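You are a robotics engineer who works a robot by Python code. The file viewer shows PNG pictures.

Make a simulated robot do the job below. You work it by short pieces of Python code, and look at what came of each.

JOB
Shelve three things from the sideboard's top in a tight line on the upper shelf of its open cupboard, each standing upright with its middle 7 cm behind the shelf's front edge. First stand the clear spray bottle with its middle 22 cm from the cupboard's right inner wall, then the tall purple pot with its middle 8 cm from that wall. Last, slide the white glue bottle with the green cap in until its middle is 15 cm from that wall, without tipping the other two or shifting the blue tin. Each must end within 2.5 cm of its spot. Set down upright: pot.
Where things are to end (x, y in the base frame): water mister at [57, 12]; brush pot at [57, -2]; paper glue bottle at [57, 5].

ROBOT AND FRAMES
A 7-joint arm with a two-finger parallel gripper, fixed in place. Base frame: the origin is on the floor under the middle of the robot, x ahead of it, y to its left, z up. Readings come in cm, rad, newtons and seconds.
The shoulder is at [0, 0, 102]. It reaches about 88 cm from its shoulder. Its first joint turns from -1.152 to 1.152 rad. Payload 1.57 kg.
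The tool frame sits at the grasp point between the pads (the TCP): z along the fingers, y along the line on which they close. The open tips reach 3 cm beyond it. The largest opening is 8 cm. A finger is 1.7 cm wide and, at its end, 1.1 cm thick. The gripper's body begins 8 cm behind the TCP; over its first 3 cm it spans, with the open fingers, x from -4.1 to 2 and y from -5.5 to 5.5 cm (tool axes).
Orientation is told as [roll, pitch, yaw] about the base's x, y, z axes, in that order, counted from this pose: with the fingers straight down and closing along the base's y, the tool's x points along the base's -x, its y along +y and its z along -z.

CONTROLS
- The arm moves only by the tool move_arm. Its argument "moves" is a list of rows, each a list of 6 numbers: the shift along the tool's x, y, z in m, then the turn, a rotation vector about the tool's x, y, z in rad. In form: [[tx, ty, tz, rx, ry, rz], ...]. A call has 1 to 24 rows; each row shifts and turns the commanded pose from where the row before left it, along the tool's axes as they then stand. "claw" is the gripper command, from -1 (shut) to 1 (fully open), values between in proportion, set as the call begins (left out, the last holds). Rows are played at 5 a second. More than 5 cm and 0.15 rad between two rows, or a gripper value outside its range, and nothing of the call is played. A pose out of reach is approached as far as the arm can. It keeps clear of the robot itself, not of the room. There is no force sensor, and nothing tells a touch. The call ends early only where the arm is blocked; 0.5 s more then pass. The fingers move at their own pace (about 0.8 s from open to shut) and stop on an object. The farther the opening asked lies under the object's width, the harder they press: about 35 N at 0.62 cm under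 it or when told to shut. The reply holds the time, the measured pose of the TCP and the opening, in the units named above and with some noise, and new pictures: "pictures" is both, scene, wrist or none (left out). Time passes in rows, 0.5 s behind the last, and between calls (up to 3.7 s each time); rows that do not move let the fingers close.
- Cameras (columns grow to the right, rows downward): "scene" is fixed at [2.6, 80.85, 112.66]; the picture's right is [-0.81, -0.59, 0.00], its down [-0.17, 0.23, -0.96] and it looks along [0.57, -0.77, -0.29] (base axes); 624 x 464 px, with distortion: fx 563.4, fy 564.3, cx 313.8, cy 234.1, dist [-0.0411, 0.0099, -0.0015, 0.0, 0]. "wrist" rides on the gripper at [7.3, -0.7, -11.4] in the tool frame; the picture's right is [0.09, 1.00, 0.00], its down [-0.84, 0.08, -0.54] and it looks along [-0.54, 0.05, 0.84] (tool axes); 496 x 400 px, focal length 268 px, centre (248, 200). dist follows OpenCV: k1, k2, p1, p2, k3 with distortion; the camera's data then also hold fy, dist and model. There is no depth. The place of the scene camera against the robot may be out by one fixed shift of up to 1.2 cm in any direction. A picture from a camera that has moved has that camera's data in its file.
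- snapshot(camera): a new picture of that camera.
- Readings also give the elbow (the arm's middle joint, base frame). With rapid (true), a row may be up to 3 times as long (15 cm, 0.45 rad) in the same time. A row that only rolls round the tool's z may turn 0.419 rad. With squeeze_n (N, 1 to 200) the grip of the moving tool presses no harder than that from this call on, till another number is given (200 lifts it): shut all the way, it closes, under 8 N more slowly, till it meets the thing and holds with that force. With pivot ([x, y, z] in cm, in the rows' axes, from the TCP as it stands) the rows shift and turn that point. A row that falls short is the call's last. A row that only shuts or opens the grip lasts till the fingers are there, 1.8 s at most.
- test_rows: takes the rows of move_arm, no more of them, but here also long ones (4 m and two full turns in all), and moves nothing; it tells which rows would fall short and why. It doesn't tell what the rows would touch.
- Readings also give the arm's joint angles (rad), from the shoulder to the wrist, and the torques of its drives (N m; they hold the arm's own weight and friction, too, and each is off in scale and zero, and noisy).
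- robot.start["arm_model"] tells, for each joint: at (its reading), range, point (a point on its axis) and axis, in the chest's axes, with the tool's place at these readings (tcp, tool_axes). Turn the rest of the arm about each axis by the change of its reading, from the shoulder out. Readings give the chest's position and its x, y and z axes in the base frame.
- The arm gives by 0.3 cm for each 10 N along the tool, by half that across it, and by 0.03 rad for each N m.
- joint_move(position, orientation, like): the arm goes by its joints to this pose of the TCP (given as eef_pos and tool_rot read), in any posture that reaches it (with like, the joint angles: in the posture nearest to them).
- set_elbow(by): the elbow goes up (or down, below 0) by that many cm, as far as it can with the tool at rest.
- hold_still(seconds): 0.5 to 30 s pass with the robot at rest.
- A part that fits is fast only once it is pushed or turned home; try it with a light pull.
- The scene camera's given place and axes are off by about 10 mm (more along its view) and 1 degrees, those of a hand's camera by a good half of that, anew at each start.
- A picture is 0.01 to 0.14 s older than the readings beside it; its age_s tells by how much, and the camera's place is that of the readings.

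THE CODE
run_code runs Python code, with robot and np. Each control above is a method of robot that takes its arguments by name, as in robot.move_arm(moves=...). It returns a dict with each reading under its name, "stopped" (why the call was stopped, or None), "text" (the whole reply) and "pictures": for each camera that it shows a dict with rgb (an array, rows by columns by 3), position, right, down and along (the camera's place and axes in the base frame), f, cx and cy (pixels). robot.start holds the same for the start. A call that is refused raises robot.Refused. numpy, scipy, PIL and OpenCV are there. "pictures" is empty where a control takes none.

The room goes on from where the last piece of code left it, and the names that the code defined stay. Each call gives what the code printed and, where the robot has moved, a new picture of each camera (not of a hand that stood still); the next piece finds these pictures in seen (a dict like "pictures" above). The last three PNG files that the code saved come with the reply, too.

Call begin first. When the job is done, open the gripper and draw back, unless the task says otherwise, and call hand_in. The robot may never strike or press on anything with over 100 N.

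Request:
begin()

```text
The code runs in /workdir/runs/start0.
time_s: 0.0
eef_pos: [28.82, 33.89, 102.49]
tool_rot: [0.0, 0.0, 0.0]
gripper_width: 8.0
joint angles: [-0.864, 0.307, 0.194, 1.51, 0.0, 1.131, 0.864]
joint torques: [1.16, -9.07, -7.04, -3.07, -0.15, 0.06, 0.02]
elbow: [11.15, 12.81, 134.41]
chest position: [-0.01, 0.0, 101.97]
chest axes: [[1.0, 0.0, 0.0], [0.0, 1.0, 0.0], [0.0, 0.0, 1.0]]
at 0 s; pictures: scene, wrist
```

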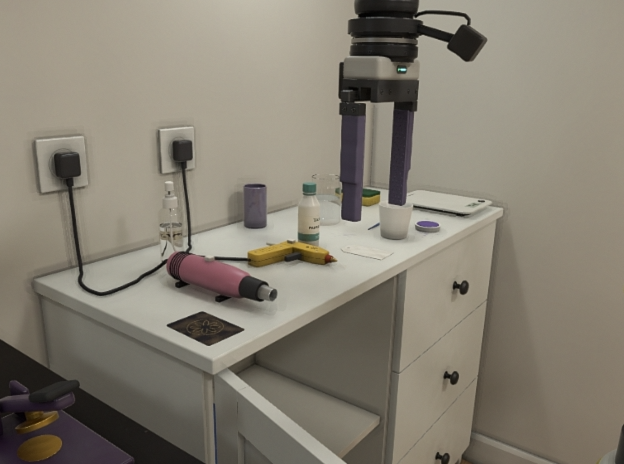

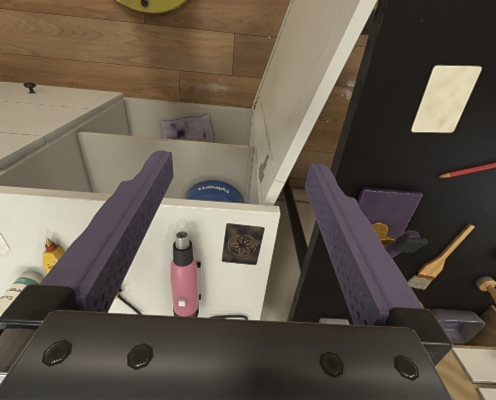

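```python
import numpy as np, cv2, json
from PIL import Image
s=robot.start
for k,v in s.items():
    if k=='pictures':
        for c,p in v.items():
            print(c,{a:(b if a!='rgb' else b.shape) for a,b in p.items()})
    else: print(k,v)
for c,p in s['pictures'].items():
    im=Image.fromarray(p['rgb']); im.resize((im.width*2,im.height*2),Image.LANCZOS).save(f'{c}0.png')
```

```text
stopped None
text time_s: 0.0
eef_pos: [28.82, 33.89, 102.49]
tool_rot: [0.0, 0.0, 0.0]
gripper_width: 8.0
joint angles: [-0.864, 0.307, 0.194, 1.51, 0.0, 1.131, 0.864]
joint torques: [1.16, -9.07, -7.04, -3.07, -0.15, 0.06, 0.02]
elbow: [11.15, 12.81, 134.41]
chest position: [-0.01, 0.0, 101.97]
chest axes: [[1.0, 0.0, 0.0], [0.0, 1.0, 0.0], [0.0, 0.0, 1.0]]
time_s 0.0
eef_pos [28.82, 33.89, 102.49]
tool_rot [0.0, 0.0, 0.0]
gripper_width 8.0
joint angles [-0.864, 0.307, 0.194, 1.51, 0.0, 1.131, 0.864]
joint torques [1.16, -9.07, -7.04, -3.07, -0.15, 0.06, 0.02]
elbow [11.15, 12.81, 134.41]
chest position [-0.01, 0.0, 101.97]
chest axes [[1.0, 0.0, 0.0], [0.0, 1.0, 0.0], [0.0, 0.0, 1.0]]
scene {'position': array([  2.6 ,  80.85, 112.66]), 'right': array([-0.8074, -0.59  ,  0.    ]), 'down': array([-0.1684,  0.2304, -0.9584]), 'along': array([ 0.5654, -0.7739, -0.2854]), 'f': 563.4, 'cx': 313.8, 'cy': 234.1, 'fy': 564.3, 'dist': array([-0.0411,  0.0099, -0.0015,  0.    ,  0.    ]), 'model': 'radial', 'age_s': 0.021, 'rgb': (464, 624, 3)}
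wrist {'position': array([ 21.71,  33.06, 114.06]), 'right': array([-9.120e-02,  9.958e-01, -3.000e-04]), 'down': array([0.8368, 0.0768, 0.5421]), 'along': array([ 0.5398,  0.0491, -0.8403]), 'f': 268.1, 'cx': 248.0, 'cy': 200.0, 'age_s': 0.029, 'rgb': (400, 496, 3)}
arm_model {'at': [-0.86324, 0.30753, 0.19373, 1.50954, -0.00017, 1.13062, 0.86324], 'range': [[-1.11701, 1.11701], [-1.46608, 2.05949], [-0.45379, 1.65806], [0.03491, 2.56563], [-2.86234, 2.86234], [-2.00713, 2.00713], [-3.00197, 3.00197]], 'point': [[0.0, 0.0, -11.8], [0.0, 0.0, 0.0], [3.64, 4.25, 17.61], [11.04, 12.91, 32.44], [17.3, 20.23, 31.08], [28.91, 33.8, 22.66], [28.92, 33.8, 16.06]], 'axis': [[0.0, 0.0, -1.0], [-0.7599, 0.65, 0.0], [-0.7599, 0.65, 0.0], [-0.7599, 0.65, 0.0], [0.5881, 0.6875, -0.426], [-0.76, 0.65, -0.0001], [0.0001, 0.0, -1.0]], 'slides': [False, False, False, False, False, False, False], 'tcp': [28.92, 33.8, 0.56], 'tool_axes': [[-1.0, -0.0001, -0.0001], [-0.0001, 1.0, 0.0], [0.0001, 0.0, -1.0]]}
at 0 s; pictures: scene0.png, wrist0.png
```

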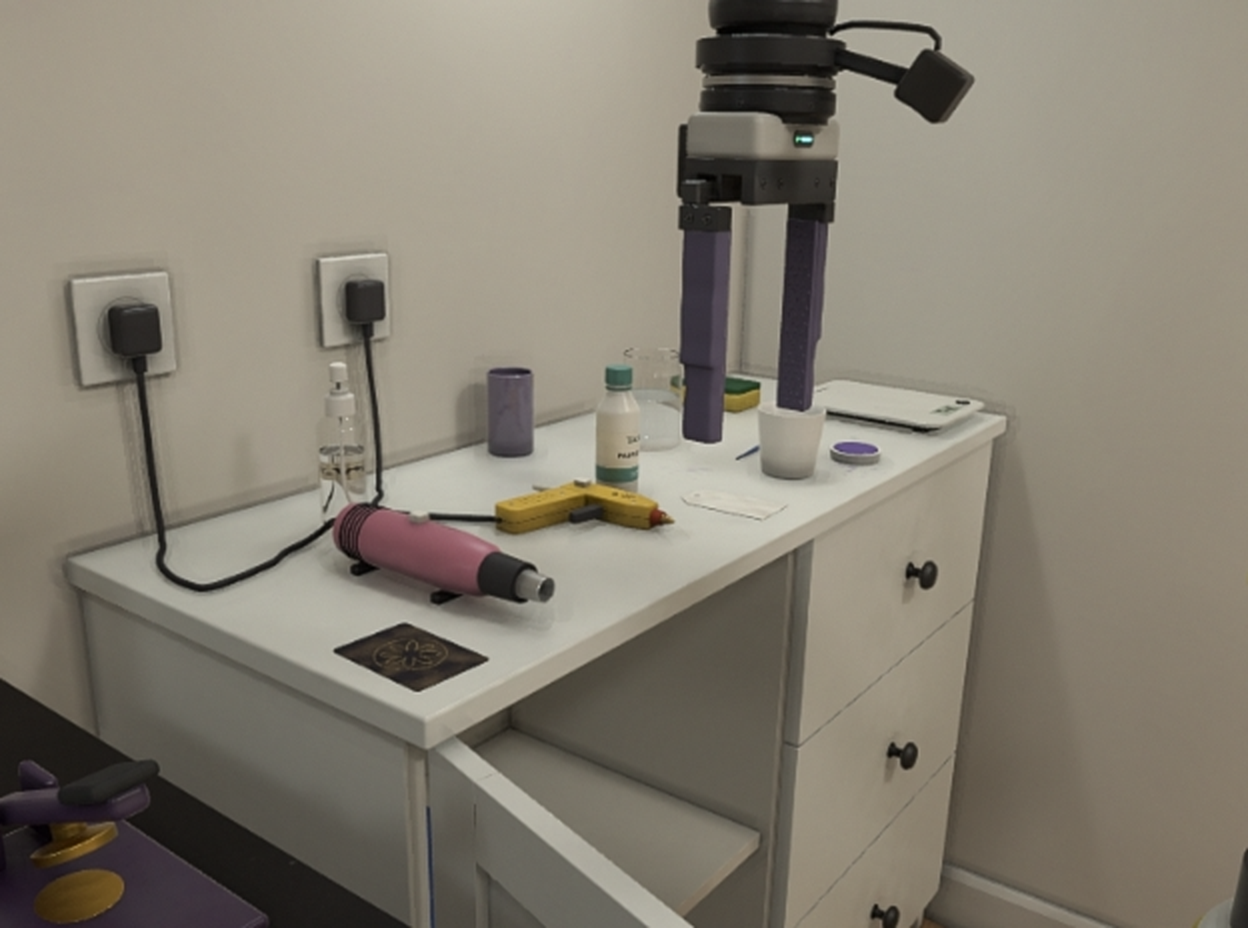

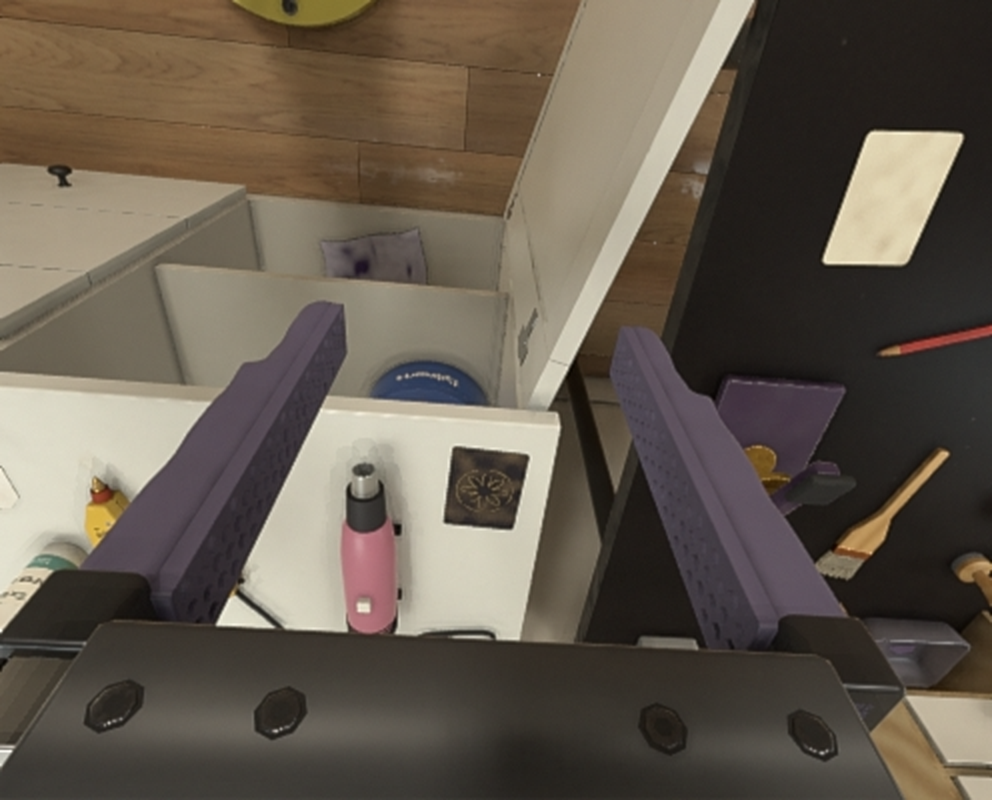

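```python
from scipy.spatial.transform import Rotation as Rot
from scipy.optimize import least_squares
np.set_printoptions(precision=3,suppress=True,linewidth=150)
R0=np.diag([-1.,1,-1])
def Rof(rpy): return Rot.from_euler('xyz',rpy).as_matrix()@R0
def rpyof(R): return Rot.from_matrix(R@R0.T).as_euler('xyz')
AM=s['arm_model']
def fk(q,all=False):
    R=np.eye(3);t=np.zeros(3);pts=[]
    for i in range(7):
        a=np.array(AM['axis'][i]);a/=np.linalg.norm(a);p=np.array(AM['point'][i])
        pts.append(R@p+t+[0,0,101.97])
        Ri=Rot.from_rotvec(a*(q[i]-AM['at'][i])).as_matrix()
        t=R@(p-Ri@p)+t;R=R@Ri
    P=R@np.array(AM['tcp'])+t+[0,0,101.97]; Rt=R@np.array(AM['tool_axes']).T
    return (P,Rt,np.array(pts)) if all else (P,Rt)
def ray(c,u,v):
    if 'dist' in c:
        K=np.array([[c['f'],0,c['cx']],[0,c['fy'],c['cy']],[0,0,1]])
        x,y=cv2.undistortPoints(np.array([[[u,v]]],float),K,np.array(c['dist']))[0,0]
    else: x,y=(u-c['cx'])/c['f'],(v-c['cy'])/c['f']
    d=x*c['right']+y*c['down']+c['along']; return np.array(c['position']),d/np.linalg.norm(d)
def proj(c,P):
    P=np.atleast_2d(P)-c['position']; X=np.stack([P@c['right'],P@c['down'],P@c['along']],1)
    if 'dist' in c:
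        K=np.array([[c['f'],0,c['cx']],[0,c['fy'],c['cy']],[0,0,1]])
        return cv2.projectPoints(X,np.zeros(3),np.zeros(3),K,np.array(c['dist']))[0][:,0]
    return np.stack([c['cx']+c['f']*X[:,0]/X[:,2],c['cy']+c['f']*X[:,1]/X[:,2]],1)
def tri(*obs):
    A=np.zeros((3,3));b=np.zeros(3);rs=[]
    for c,u,v in obs:
        o,d=ray(c,u,v);M=np.eye(3)-np.outer(d,d);A+=M;b+=M@o;rs.append((o,M))
    P=np.linalg.solve(A,b);return P,np.array([np.linalg.norm(M@(P-o)) for o,M in rs])
def hit(c,u,v,ax,val):
    o,d=ray(c,u,v);return o+d*(val-o[ax])/d[ax]
S0=s['pictures']['scene'];W0=s['pictures']['wrist']
print('corner',tri((S0,213,360),(W0,279,211)))
print('shelf r',tri((S0,380,417),(W0,78,132.5)))
print('card',tri((S0,205,327),(W0,243,244)))
print('nozzle',tri((S0,273,294),(W0,181.5,235)))
print('gg',tri((S0,337,260),(W0,48,238)))
print(fk(s['joint angles'],True))
print(fk([0]*7,True))
```

```text
corner (array([46.112, 40.378, 79.629]), array([0.598, 0.598]))
shelf r (array([ 51.623, -11.806,  40.741]), array([0.906, 0.906]))
card (array([53.152, 35.174, 79.867]), array([0.428, 0.428]))
nozzle (array([49.943, 25.312, 82.114]), array([0.278, 0.278]))
gg (array([54.629,  2.36 , 79.763]), array([0.22, 0.22]))
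(array([ 28.874,  33.803, 102.53 ]), array([[-1., -0., -0.],
       [-0.,  1., -0.],
       [ 0., -0., -1.]]), array([[  0.   ,   0.   ,  90.17 ],
       [  0.   ,   0.   , 101.97 ],
       [  3.631,   4.246, 119.583],
       [ 11.022,  12.908, 134.416],
       [ 17.276,  20.233, 133.054],
       [ 28.874,  33.81 , 124.63 ],
       [ 28.881,  33.808, 118.03 ]]))
(array([  0.003,  -0.005, 190.065]), array([[ 1.,  0.,  0.],
       [-0.,  1.,  0.],
       [-0., -0.,  1.]]), array([[  0.   ,   0.   ,  90.17 ],
       [  0.   ,   0.   , 101.97 ],
       [  0.003,  -0.004, 120.448],
       [  2.866,   0.002, 138.927],
       [ -0.006,   0.003, 148.221],
       [  0.005,   0.001, 167.965],
       [ -0.   ,  -0.006, 174.565]]))
at 0 s; pictures: none, as the robot has not moved
```

```python
cur={'p':np.array(s['eef_pos'],float),'R':Rof(s['tool_rot']),'q':s['joint angles']}
LOG={}
def upd(r):
    cur['pm']=np.array(r['eef_pos'],float);cur['Rm']=Rof(r['tool_rot']);cur['q']=r['joint angles'];cur['r']=r
def brief(r):
    print('t',r['time_s'],'pos',r['eef_pos'],'rot',r['tool_rot'],'w',r['gripper_width'],'stop',r['stopped']);print('  q',r['joint angles'],'elbow',r['elbow'],'tq',r['joint torques'])
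def rows_to(p0,Ra,p1,Rb,step=3.0,astep=0.1,ease=True):
    rv=Rot.from_matrix(Ra.T@Rb).as_rotvec();d=np.array(p1,float)-p0
    n=int(max(1,np.ceil(max(np.linalg.norm(d)/step,np.linalg.norm(rv)/astep))))
    if ease and n>=2:
        w=np.array([.35,.7]+[1]*(n-1)+[.7,.35]) 
    else: w=np.ones(n)
    w=w/w.sum();ts=np.concatenate([[0],np.cumsum(w)]);rows=[]
    for i in range(len(w)):
        Ri=Ra@Rot.from_rotvec(rv*ts[i]).as_matrix()
        rows.append(list(Ri.T@d*w[i]/100)+list(rv*w[i]))
    return [[float(x) for x in r] for r in rows]
def go(p,R=None,step=3.0,astep=0.1,claw=None,pics=None,ease=True,quiet=False,**kw):
    R=cur['R'] if R is None else R
    rows=rows_to(cur['p'],cur['R'],p,R,step,astep,ease)
    for i in range(0,len(rows),24):
        a=dict(moves=rows[i:i+24],**kw)
        if claw is not None:a['claw']=claw
        if pics and i+24>=len(rows):a['pictures']=pics
        r=robot.move_arm(**a);upd(r)
        if r['stopped']:
            print('STOPPED',r['text']);cur['p']=cur['pm'].copy();cur['R']=cur['Rm'].copy();raise RuntimeError('stopped')
    cur['p']=np.array(p,float);cur['R']=R
    e=np.linalg.norm(cur['pm']-cur['p']);ea=np.linalg.norm(Rot.from_matrix(cur['Rm'].T@R).as_rotvec())
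    if not quiet: brief(r)
    if e>0.8 or ea>0.04:
        print('OFF',e,ea,r['text']);raise RuntimeError('off')
    return r
def test(p,R,p0=None):
    rv=Rot.from_matrix(cur['R'].T@R).as_rotvec()
    rows=rows_to(cur['p'],cur['R'],p,R,8,0.3,False)
    r=robot.test_rows(moves=rows);print(r['text'] if isinstance(r,dict) else r)
def T(down,yaw=0,roll=0):
    # fingers point 'down' degrees below the horizontal, heading yaw degrees; camera underneath
    return Rot.from_euler('z',yaw,degrees=True).as_matrix()@Rot.from_euler('y',-(90-down),degrees=True).as_matrix()@R0@Rot.from_euler('z',roll,degrees=True).as_matrix()
def show(c,name,box=None,k=2,flip=False):
    im=Image.fromarray(c['rgb'])
    if box: im=im.crop(box)
    im=im.resize((int(im.width*k),int(im.height*k)),Image.LANCZOS)
    if flip: im=im.rotate(180)
    im.save(name+'.png')
def snap(cam='wrist'):
    r=robot.snapshot(camera=cam);return r['pictures'][cam]
test([48,15,108],T(65,10))
r=go([48,15,108],T(65,10))
W1=snap();show(W1,'w1');S1=snap('scene');show(S1,'s1')
```

```text
every row is in reach
t 3.0 pos [48.1, 15.01, 108.07] rot [0.003, -0.436, 0.173] w 8.0 stop None
  q [-0.328, 0.185, 0.211, 1.552, -0.093, 0.766, 0.208] elbow [12.45, 4.07, 136.1] tq [1.07, -8.72, -6.77, -3.34, -0.28, -0.41, 0.07]
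at 3 s; pictures: scene, wrist, w1.png, s1.png
```

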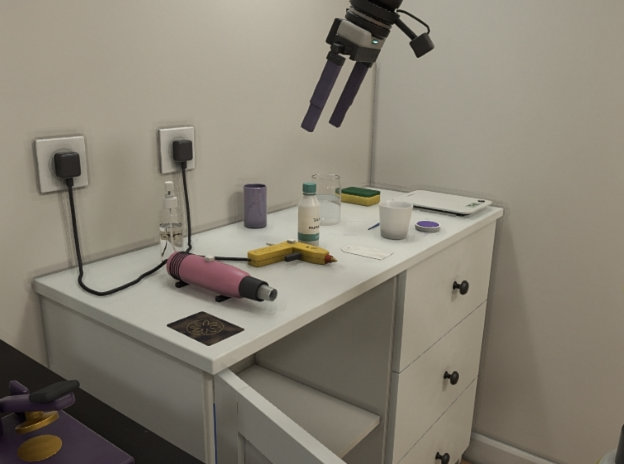

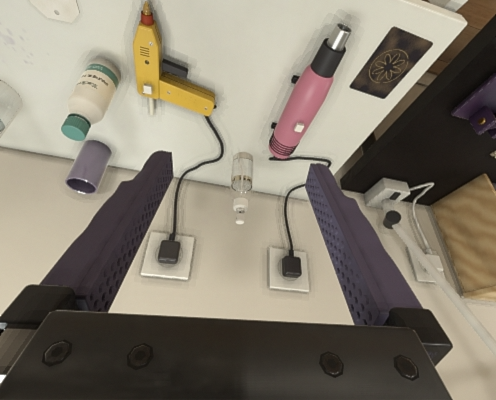

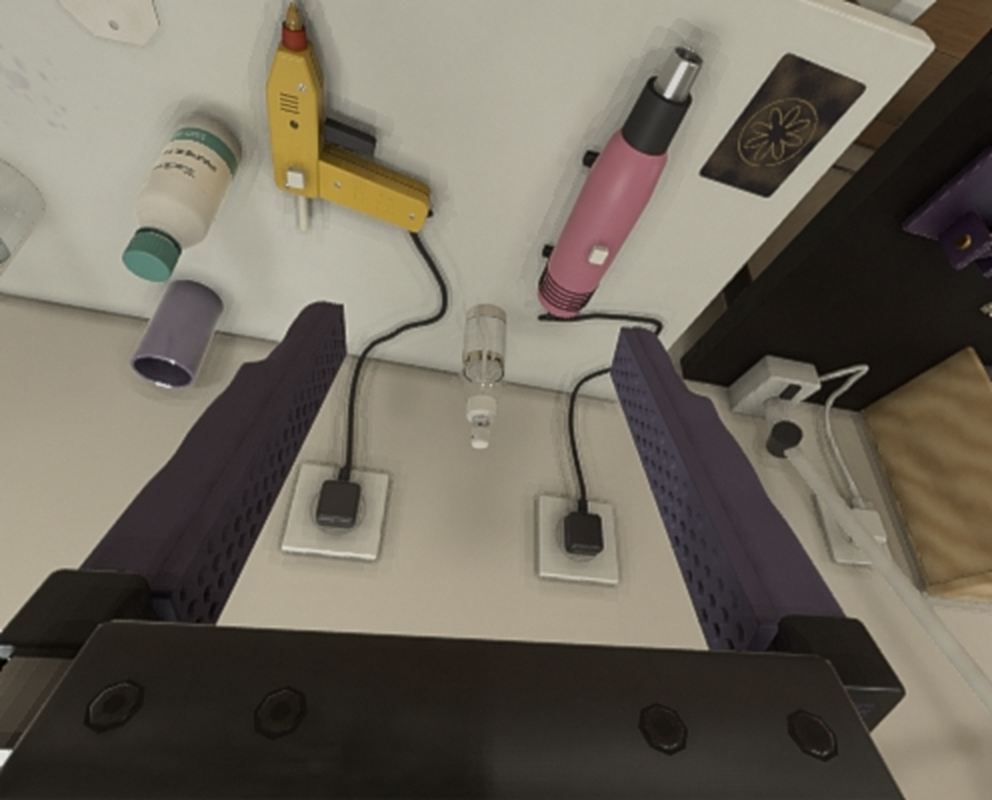

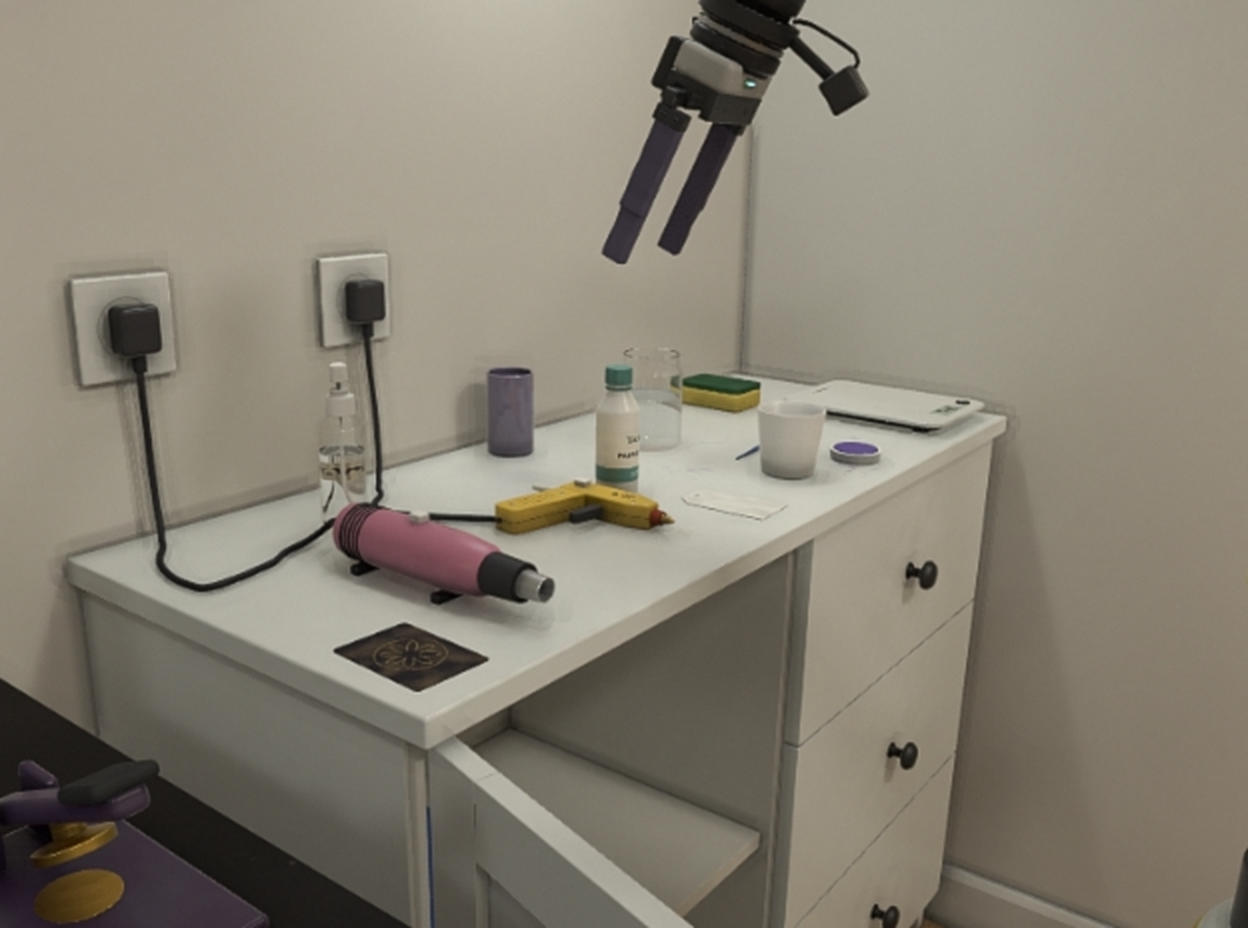

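```python
VIEWS=[]
def view(name=None,k=2):
    r=robot.hold_still(seconds=0.5);upd(r)
    c=dict(snap());c['tp']=cur['p'].copy();c['tR']=cur['R'].copy();c['pm']=cur['pm'].copy();c['Rm']=cur['Rm'].copy();c['q']=cur['q']
    VIEWS.append(c)
    if name: show(c,name,k=k)
    return c
view()
SC=[]
for i,(p,R) in enumerate([([52,-5,106],T(70,0)),([60,22,104],T(70,10,-25)),([62,5,105],T(80,0,25)),([50,0,100],T(50,15)),([52,25,100],T(50,-15)),([45,10,110],T(85,0))]):
    go(p,R,quiet=True);view();SC.append((snap('scene'),cur['p'].copy(),cur['R'].copy()))
def sheet(vs,name,cols=2,k=1.5):
    ims=[np.array(Image.fromarray(v['rgb']).resize((int(v['rgb'].shape[1]*k),int(v['rgb'].shape[0]*k)),Image.LANCZOS)) for v in vs]
    while len(ims)%cols: ims.append(ims[0]*0)
    Image.fromarray(np.vstack([np.hstack(ims[i:i+cols]) for i in range(0,len(ims),cols)])).save(name+'.png')
sheet(VIEWS[1:7],'views',3,1)
for v in VIEWS: print(v['position'],v['tp'],v['pm'],v['tR'].T@(v['position']-v['tp']))
```

```text
[ 36.95  12.25 115.41] [ 48.  15. 108.] [ 48.07  15.03 108.07] [  7.164  -0.789 -11.517]
[ 41.45  -5.93 114.38] [ 52.  -5. 106.] [ 52.15  -5.23 106.01] [  7.048  -0.93  -11.483]
[ 51.13  16.46 112.82] [ 60.  22. 104.] [ 60.15  21.73 104.15] [  7.179  -0.973 -11.605]
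[ 53.24   7.24 115.18] [ 62.   5. 105.] [ 61.99   4.96 104.99] [  7.163  -0.869 -11.547]
[ 37.87  -4.18 104.26] [ 50.   0. 100.] [ 50.03  -0.07 100.1 ] [  7.066  -0.898 -11.49 ]
[ 39.54  27.66 104.39] [ 52.  25. 100.] [ 52.18  25.07 100.08] [  6.925  -0.656 -11.542]
[ 36.84   9.2  120.72] [ 45.  10. 110.] [ 45.23  10.   110.15] [  7.195  -0.8   -11.39 ]
at 24 s; pictures: scene, wrist, views.png
```

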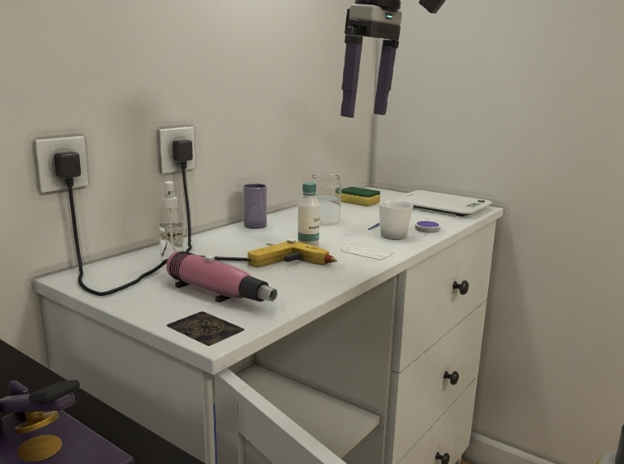

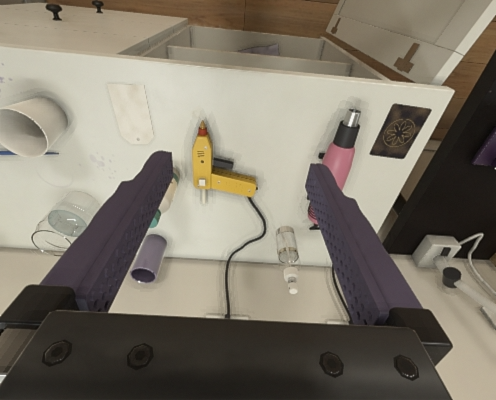

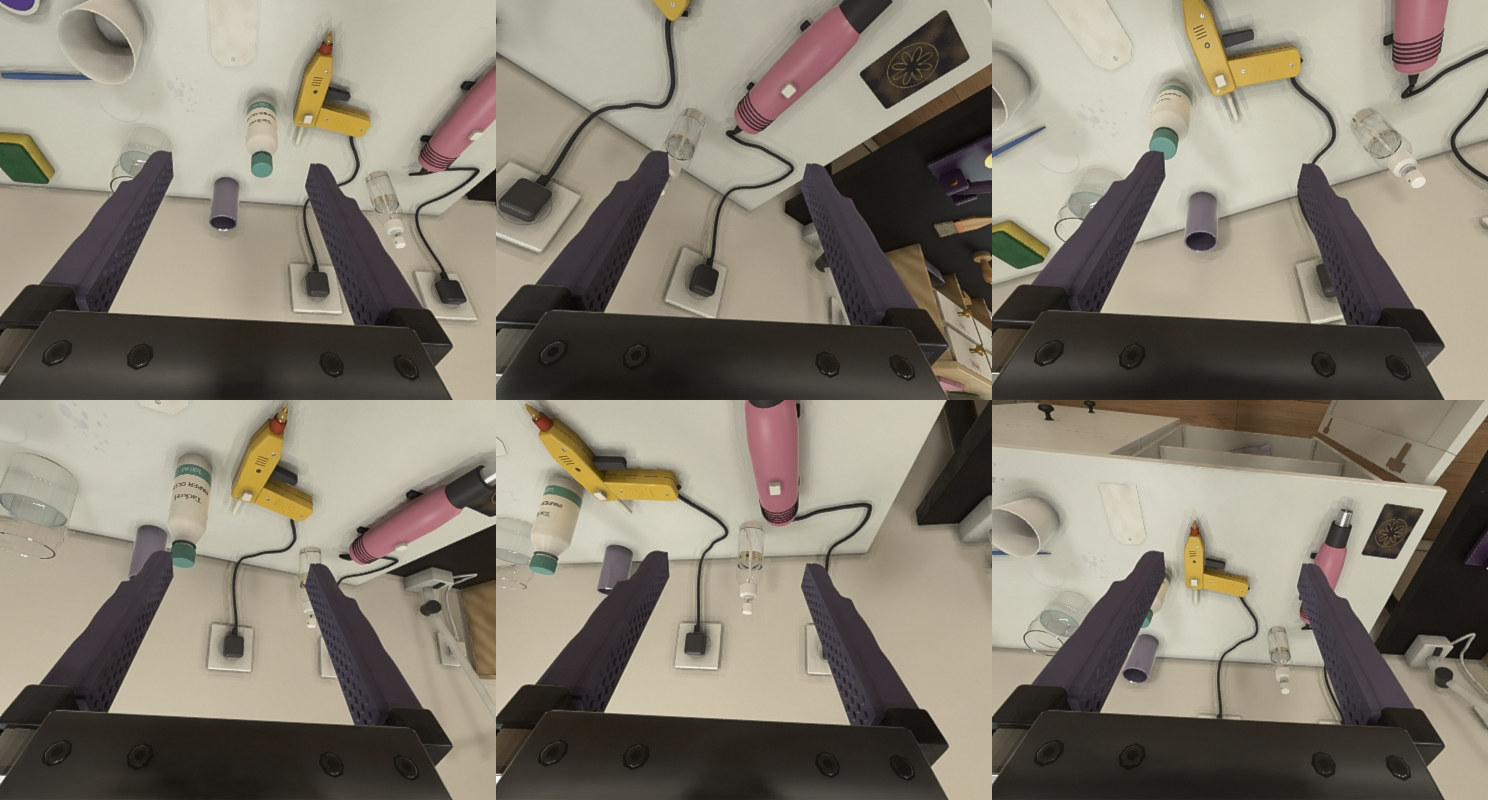

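```python
# nominal hand-eye
Rc_nom=np.mean([v['Rm'].T@np.stack([v['right'],v['down'],v['along']],1) for v in VIEWS],0);Rc_nom=Rot.from_matrix(Rc_nom).as_matrix()
tc_nom=np.mean([v['Rm'].T@(v['position']-v['pm']) for v in VIEWS],0);print(Rc_nom,tc_nom)
mask=np.ones((400,496),np.uint8)*255
cv2.fillPoly(mask,[np.array([(0,305),(30,278),(115,175),(150,145),(180,145),(180,185),(120,305),(345,312),(300,190),(302,158),(335,158),(365,195),(425,300),(460,320),(460,400),(0,400)])],0)
sift=cv2.SIFT_create(contrastThreshold=0.015)
def feats(v):
    g=cv2.cvtColor(v['rgb'],cv2.COLOR_RGB2GRAY);g=cv2.resize(g,None,fx=2,fy=2,interpolation=cv2.INTER_CUBIC)
    k,d=sift.detectAndCompute(g,cv2.resize(mask,None,fx=2,fy=2,interpolation=cv2.INTER_NEAREST))
    d=np.sqrt(d/d.sum(1,keepdims=True))
    return np.array([x.pt for x in k])/2-0.25-0.125+0.5,d
FE=[feats(v) for v in VIEWS]
M=[]
for i in range(len(VIEWS)):
  for j in range(i+1,len(VIEWS)):
    D=np.linalg.norm(FE[i][1][:,None]-FE[j][1][None],axis=2);n=0;seenp=set()
    for a in range(len(D)):
        o=np.argsort(D[a]);b=o[0]
        if D[a,b]<0.8*D[a,o[1]] and D[:,b].argmin()==a:
            key=tuple(np.round(FE[i][0][a]))
            if key in seenp: continue
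            P,e=tri((VIEWS[i],*FE[i][0][a]),(VIEWS[j],*FE[j][0][b]))
            if e.max()<0.7 and 40<P[0]<95 and 70<P[2]<115: M.append((i,j,FE[i][0][a],FE[j][0][b],P));n+=1;seenp.add(key)
    print(i,j,n,end=' | ')
print(len(M))
```

```text
[[ 0.093 -0.837 -0.54 ]
 [ 0.996  0.077  0.051]
 [-0.001 -0.542  0.84 ]] [  7.208  -0.746 -11.478]
0 1 55 | 0 2 70 | 0 3 34 | 0 4 65 | 0 5 59 | 0 6 152 | 1 2 21 | 1 3 56 | 1 4 75 | 1 5 20 | 1 6 38 | 2 3 36 | 2 4 10 | 2 5 26 | 2 6 33 | 3 4 18 | 3 5 11 | 3 6 44 | 4 5 41 | 4 6 22 | 5 6 12 | 898
at 24 s; pictures: none, as the robot has not moved
```

```python
def camof(v,he,dv=np.zeros(6)):
    Rt=Rot.from_rotvec(dv[3:]).as_matrix()@v['Rb'];pt=v['pb']+dv[:3]
    Rc=Rt@Rot.from_rotvec(he[3:6]).as_matrix()@Rc_nom
    return dict(rgb=v['rgb'],position=pt+Rt@(tc_nom+he[:3]),right=Rc[:,0],down=Rc[:,1],along=Rc[:,2],f=268.1,cx=248.,cy=200.)
def base(v):
    Rc=np.stack([v['right'],v['down'],v['along']],1);R2=Rot.from_matrix(Rc@Rc_nom.T).as_matrix()
    v['Rb']=Rot.from_matrix(np.stack([R2,v['Rm']])).mean().as_matrix();v['pb']=(v['pm']+v['position']-R2@tc_nom)/2
for v in VIEWS: base(v)
def mk(M):
    return np.array([m[0] for m in M]),np.array([m[1] for m in M]),np.array([[(m[2][0]-248)/268.1,(m[2][1]-200)/268.1,1] for m in M]),np.array([[(m[3][0]-248)/268.1,(m[3][1]-200)/268.1,1] for m in M])
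I,J,A,B=mk(M)
def res(x,nv):
    cs=[camof(VIEWS[i],x[:6],x[6+6*i:12+6*i]) for i in range(nv)]
    Rs=np.array([np.stack([c['right'],c['down'],c['along']],1) for c in cs]);ps=np.array([c['position'] for c in cs])
    da=np.einsum('nij,nj->ni',Rs[I],A);db=np.einsum('nij,nj->ni',Rs[J],B);t=ps[J]-ps[I]
    e=np.einsum('ni,ni->n',np.cross(da,db),t)
    ga=np.einsum('nji,nj->ni',Rs[I],np.cross(db,t))[:,:2];gb=np.einsum('nji,nj->ni',Rs[J],np.cross(t,da))[:,:2]
    e=e/np.sqrt((ga**2).sum(1)+(gb**2).sum(1))*268.1/0.4
    e=np.sign(e)*np.sqrt(2*np.log1p(e**2/2))
    return np.concatenate([e,x[:3]/0.5,x[3:6]/0.012,(x[6:].reshape(-1,6)/[.07,.07,.07,.002,.002,.002]).ravel()])
nv=len(VIEWS);x0=np.zeros(6+6*nv)
print(np.median(abs(res(x0,nv)[:len(M)])))
so=least_squares(res,x0,args=(nv,),x_scale=np.tile([.1,.1,.1,.003,.003,.003],nv+1));print(np.median(abs(so.fun[:len(M)])))
HE=so.x[:6];print(HE,np.sqrt(np.diag(np.linalg.inv(so.jac.T@so.jac)))[:6]);print(so.x[6:].reshape(-1,6))
CV=[camof(VIEWS[i],HE,so.x[6+6*i:12+6*i]) for i in range(nv)]
Ps=np.array([tri((CV[m[0]],*m[2]),(CV[m[1]],*m[3]))[0] for m in M])
card=Ps[(Ps[:,0]<58)&(Ps[:,0]>48)&(Ps[:,1]>31)&(Ps[:,1]<39)];print('card z',np.median(card[:,2]),len(card),card[:,2].std())
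for i in (1,4,5): show(CV[i],f'v{i}',k=2.5)
```

```text
1.4715127016559704
1.0409566571090805
[ 0.084  0.302 -0.14  -0.004 -0.004  0.005] [0.098 0.102 0.153 0.002 0.002 0.002]
[[ 0.082  0.019  0.113 -0.     0.001  0.001]
 [ 0.008  0.049 -0.08   0.001  0.    -0.001]
 [ 0.03  -0.017 -0.064 -0.001  0.     0.001]
 [ 0.08  -0.026  0.044 -0.     0.001  0.001]
 [-0.02   0.034 -0.034 -0.001 -0.001 -0.001]
 [-0.08  -0.095 -0.036  0.001 -0.002  0.   ]
 [-0.1    0.035  0.057  0.    -0.    -0.   ]]
card z 79.87553335099403 59 2.0687099464847845
at 24 s; pictures: v1.png, v4.png, v5.png
```

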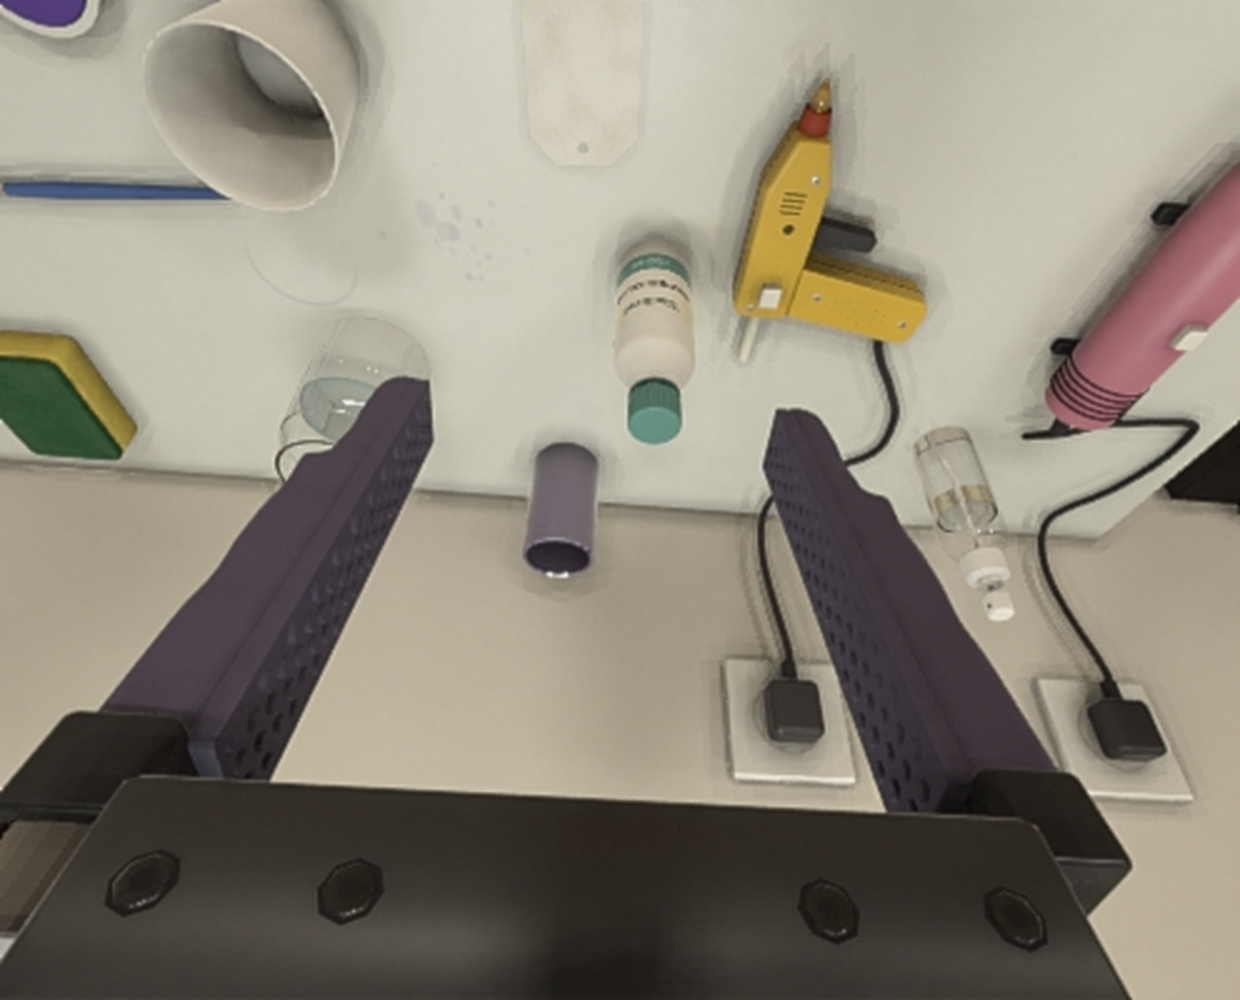

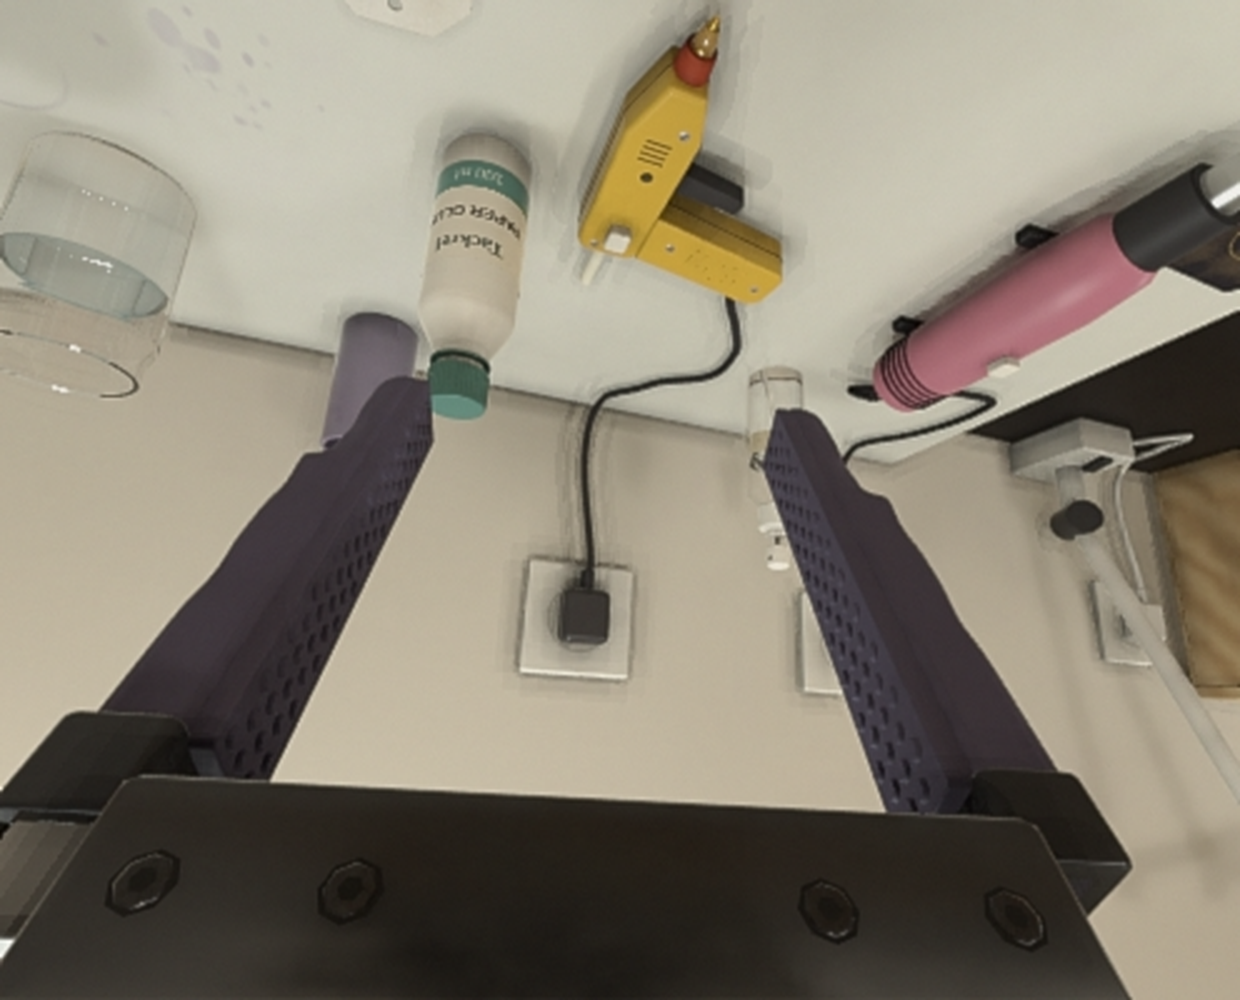

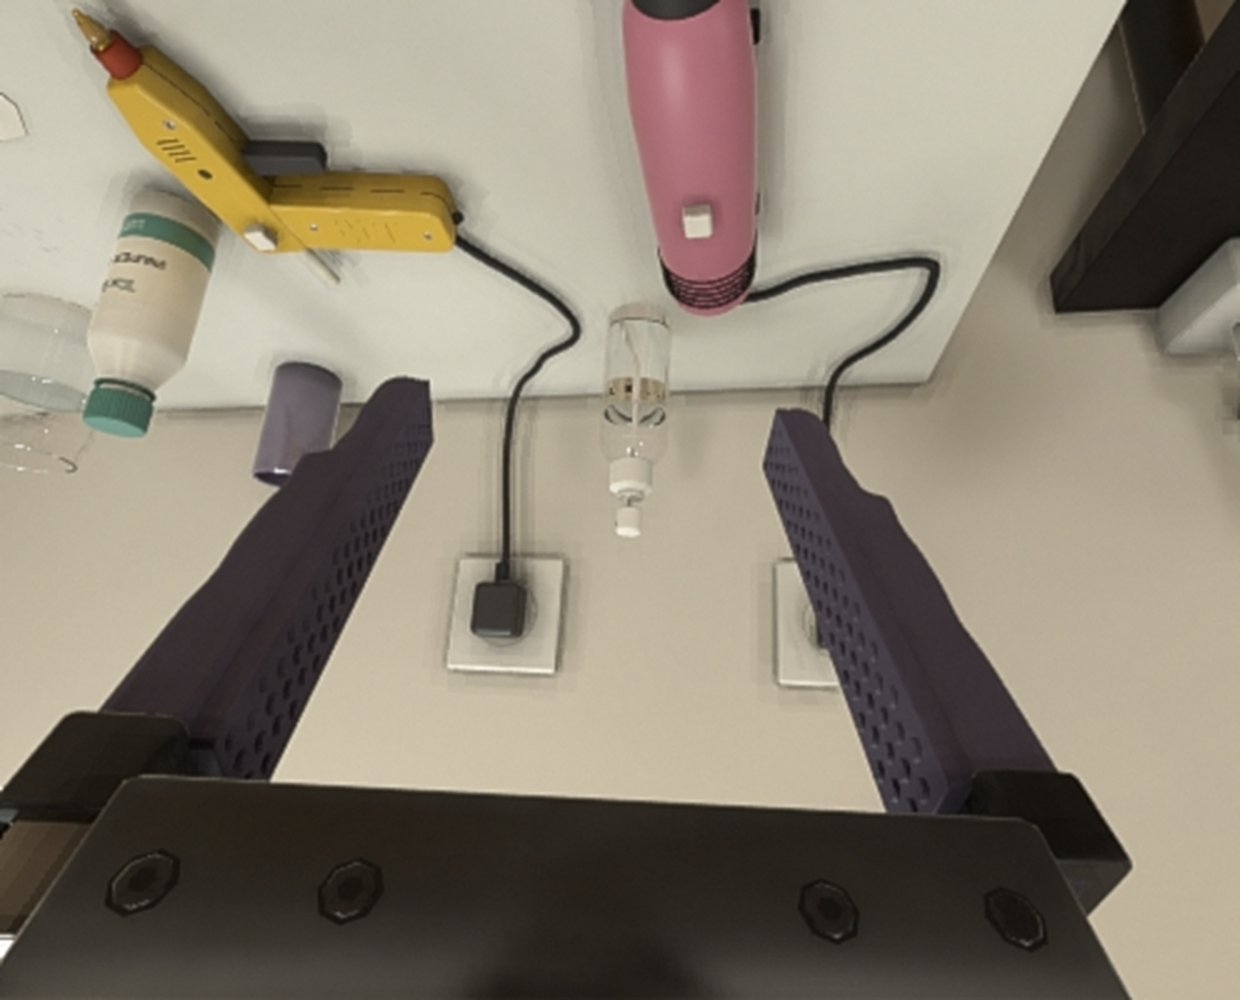

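```python
def t3(lst): return tri(*[(CV[i],u/k,v/k) for i,u,v,k in lst])
sp=t3([(1,1000,611,2.5),(5,628,530,2.5),(4,778,564,2.5),(0,480,443,2)]);print('spray top',sp)
gl=t3([(1,654,424,2.5),(4,460,405,2.5),(5,117,424,2.5),(0,148,263,2)]);print('glue top',gl)
po=t3([(1,558,557,2.5),(0,163,371,2),(3,209,241,1)]);print('pot top',po)
print('tag hole',t3([(1,583,147,2.5),(4,395,4,2.5),(0,114,25,2)]))
print('back corner',t3([(1,1100,538,2.5),(5,930,381,2.5),(4,890,462,2.5)]))
print('hg switch',t3([(1,1191,340,2.5),(5,697,225,2.5),(4,1004,370,2.5),(0,598,256,2)]))
print('gg switch',t3([(1,770,299,2.5),(5,260,240,2.5),(4,617,243,2.5),(0,294,181,2)]))
print('plug',t3([(1,795,710,2.5),(5,497,610,2.5),(4,584,616,2.5)]))
def over(c,circs,name,k=3,box=None,pts=()):
    im=cv2.resize(c['rgb'],None,fx=k,fy=k,interpolation=cv2.INTER_CUBIC)
    a=np.linspace(0,2*np.pi,28)
    for x,y,z,r in circs:
        for u,v in proj(c,np.stack([x+r*np.cos(a),y+r*np.sin(a),z+0*a],1))*k: cv2.circle(im,(int(u),int(v)),1,(255,0,0),-1)
    for p in pts:
        u,v=proj(c,p)[0]*k;cv2.drawMarker(im,(int(u),int(v)),(0,0,255),cv2.MARKER_CROSS,10,1)
    if box: im=im[int(box[1]*k):int(box[3]*k),int(box[0]*k):int(box[2]*k)]
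    if name: Image.fromarray(im).save(name+'.png')
    return im
ZT=79.9
C=[(*sp[0][:2],ZT,2),(*sp[0][:2],ZT+9,2),(*gl[0][:2],ZT,2.2),(*gl[0][:2],ZT+8,2.2),(*gl[0],1.3),(*po[0][:2],ZT,2.5),(*po[0],2.5)]
for i in (1,3,5): over(CV[i],C,f'v{i}',k=3,box=(0,50,496,290))
```

```text
spray top (array([76.854, 20.727, 94.368]), array([0.12 , 0.068, 0.015, 0.075]))
glue top (array([64.279, -2.493, 92.484]), array([0.097, 0.14 , 0.055, 0.087]))
pot top (array([82.49 , -7.218, 88.964]), array([0.035, 0.074, 0.066]))
tag hole (array([57.658, -6.912, 80.321]), array([0.004, 0.011, 0.007]))
back corner (array([88.343, 41.1  , 79.633]), array([0.169, 0.138, 0.185]))
hg switch (array([62.018, 25.772, 85.611]), array([0.017, 0.01 , 0.026, 0.019]))
gg switch (array([63.585,  3.804, 83.046]), array([0.034, 0.082, 0.02 , 0.1  ]))
plug (array([85.503,  9.702, 98.083]), array([0.059, 0.069, 0.08 ]))
at 24 s; pictures: v1.png, v3.png, v5.png
```

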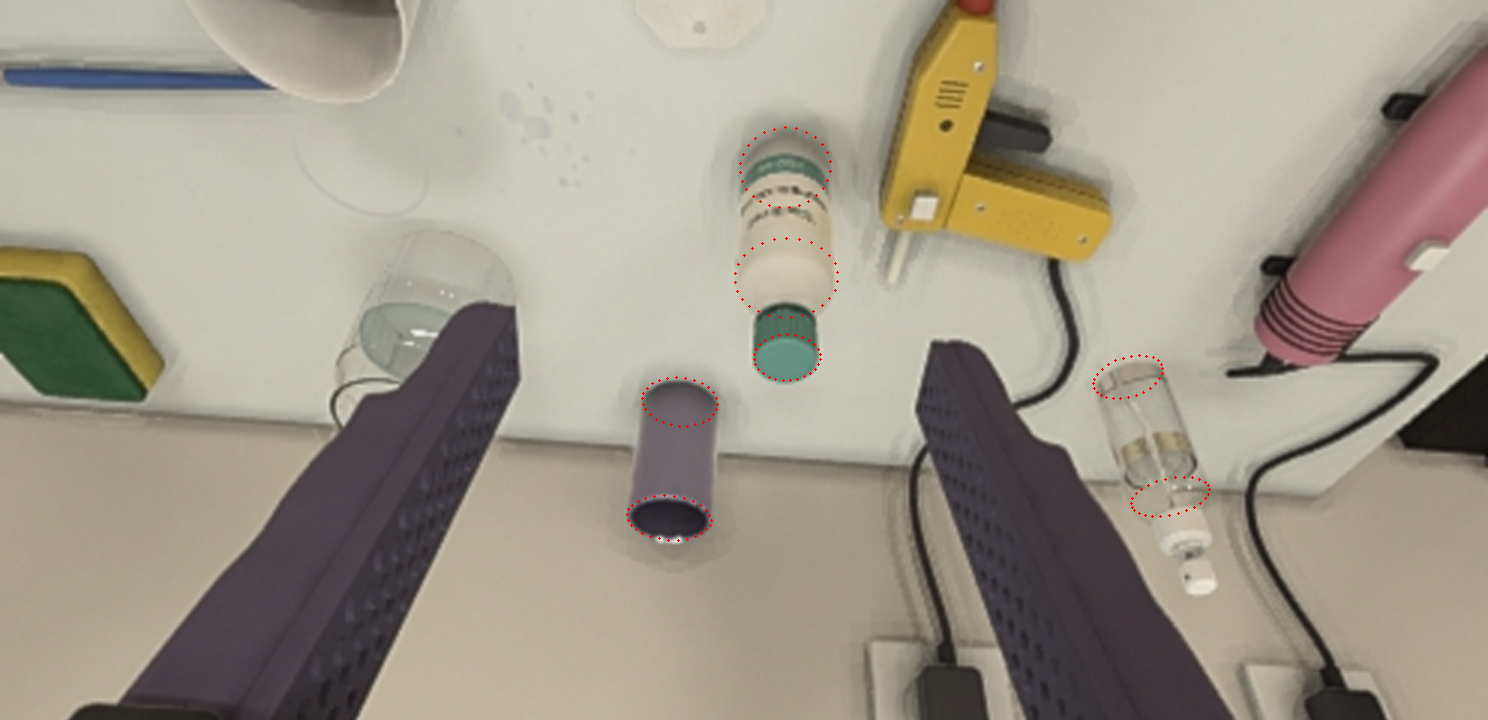

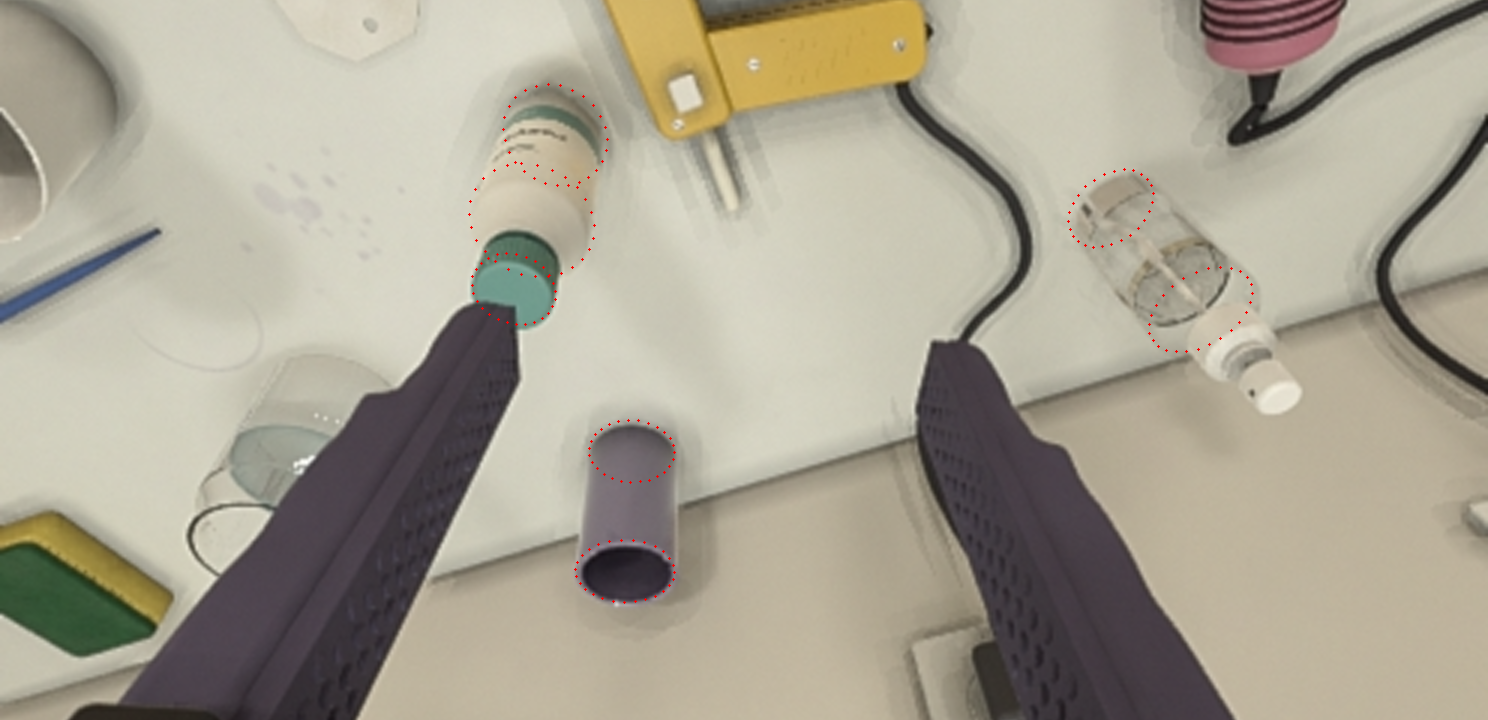

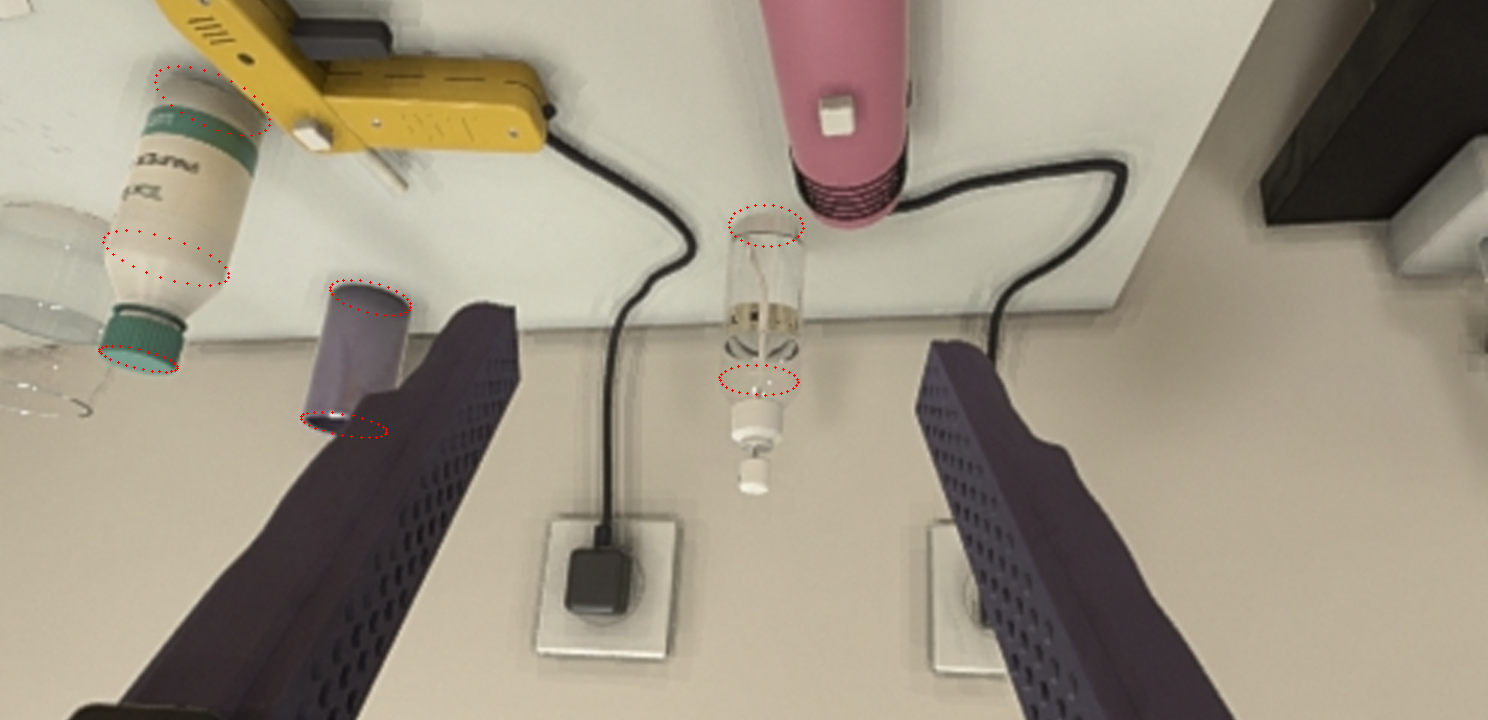

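```python
def testpath(wps):
    p,R=cur['p'],cur['R'];rows=[]
    for p1,R1 in wps:
        rv=Rot.from_matrix(R.T@R1).as_rotvec()
        rows.append([float(x) for x in list(R.T@(np.array(p1)-p)/100)+list(rv)]);p,R=np.array(p1,float),R1
    r=robot.test_rows(moves=rows);print(r['text'] if isinstance(r,dict) else r)
    return r
r=testpath([([38,10,100],T(60,10)),([36,8,85],T(50,10)),([36,8,65],T(45,10)),([45,10,54],T(40,10)),([57,12,50],T(40,10))])
print(r)
r=testpath([([38,10,100],T(40,10)),([38,8,85],T(40,10)),([38,8,65],T(35,10)),([45,10,54],T(35,10)),([57,12,48],T(35,10))])
r=testpath([([65,18,100],T(40,15)),([77,21,86],T(40,15)),([77,21,100],T(40,15)),([82.5,-7,100],T(45,-5)),([82.5,-7,86],T(45,-5))])
```

```text
would fall short: row 2, 3, 4, 5 (row 2: joint 3 at its end (1 is at the shoulder); short by 2.4 cm and 0.035 rad; another posture of the arm reaches the last pose)
{'stopped': None, 'text': 'would fall short: row 2, 3, 4, 5 (row 2: joint 3 at its end (1 is at the shoulder); short by 2.4 cm and 0.035 rad; another posture of the arm reaches the last pose)', 'would fall short': 'row 2, 3, 4, 5 (row 2: joint 3 at its end (1 is at the shoulder); short by 2.4 cm and 0.035 rad; another posture of the arm reaches the last pose)', 'pictures': {}}
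would fall short: row 2, 3, 4, 5 (row 2: joint 3, 5 at its end (1 is at the shoulder); short by 2.9 cm and 0.017 rad; another posture of the arm reaches the last pose)
would fall short: row 4, 5 (row 4: the arm is stretched; short by 8.2 cm and 0.105 rad; no clear posture reaches the last pose from here)
at 24 s; pictures: scene, wrist
```

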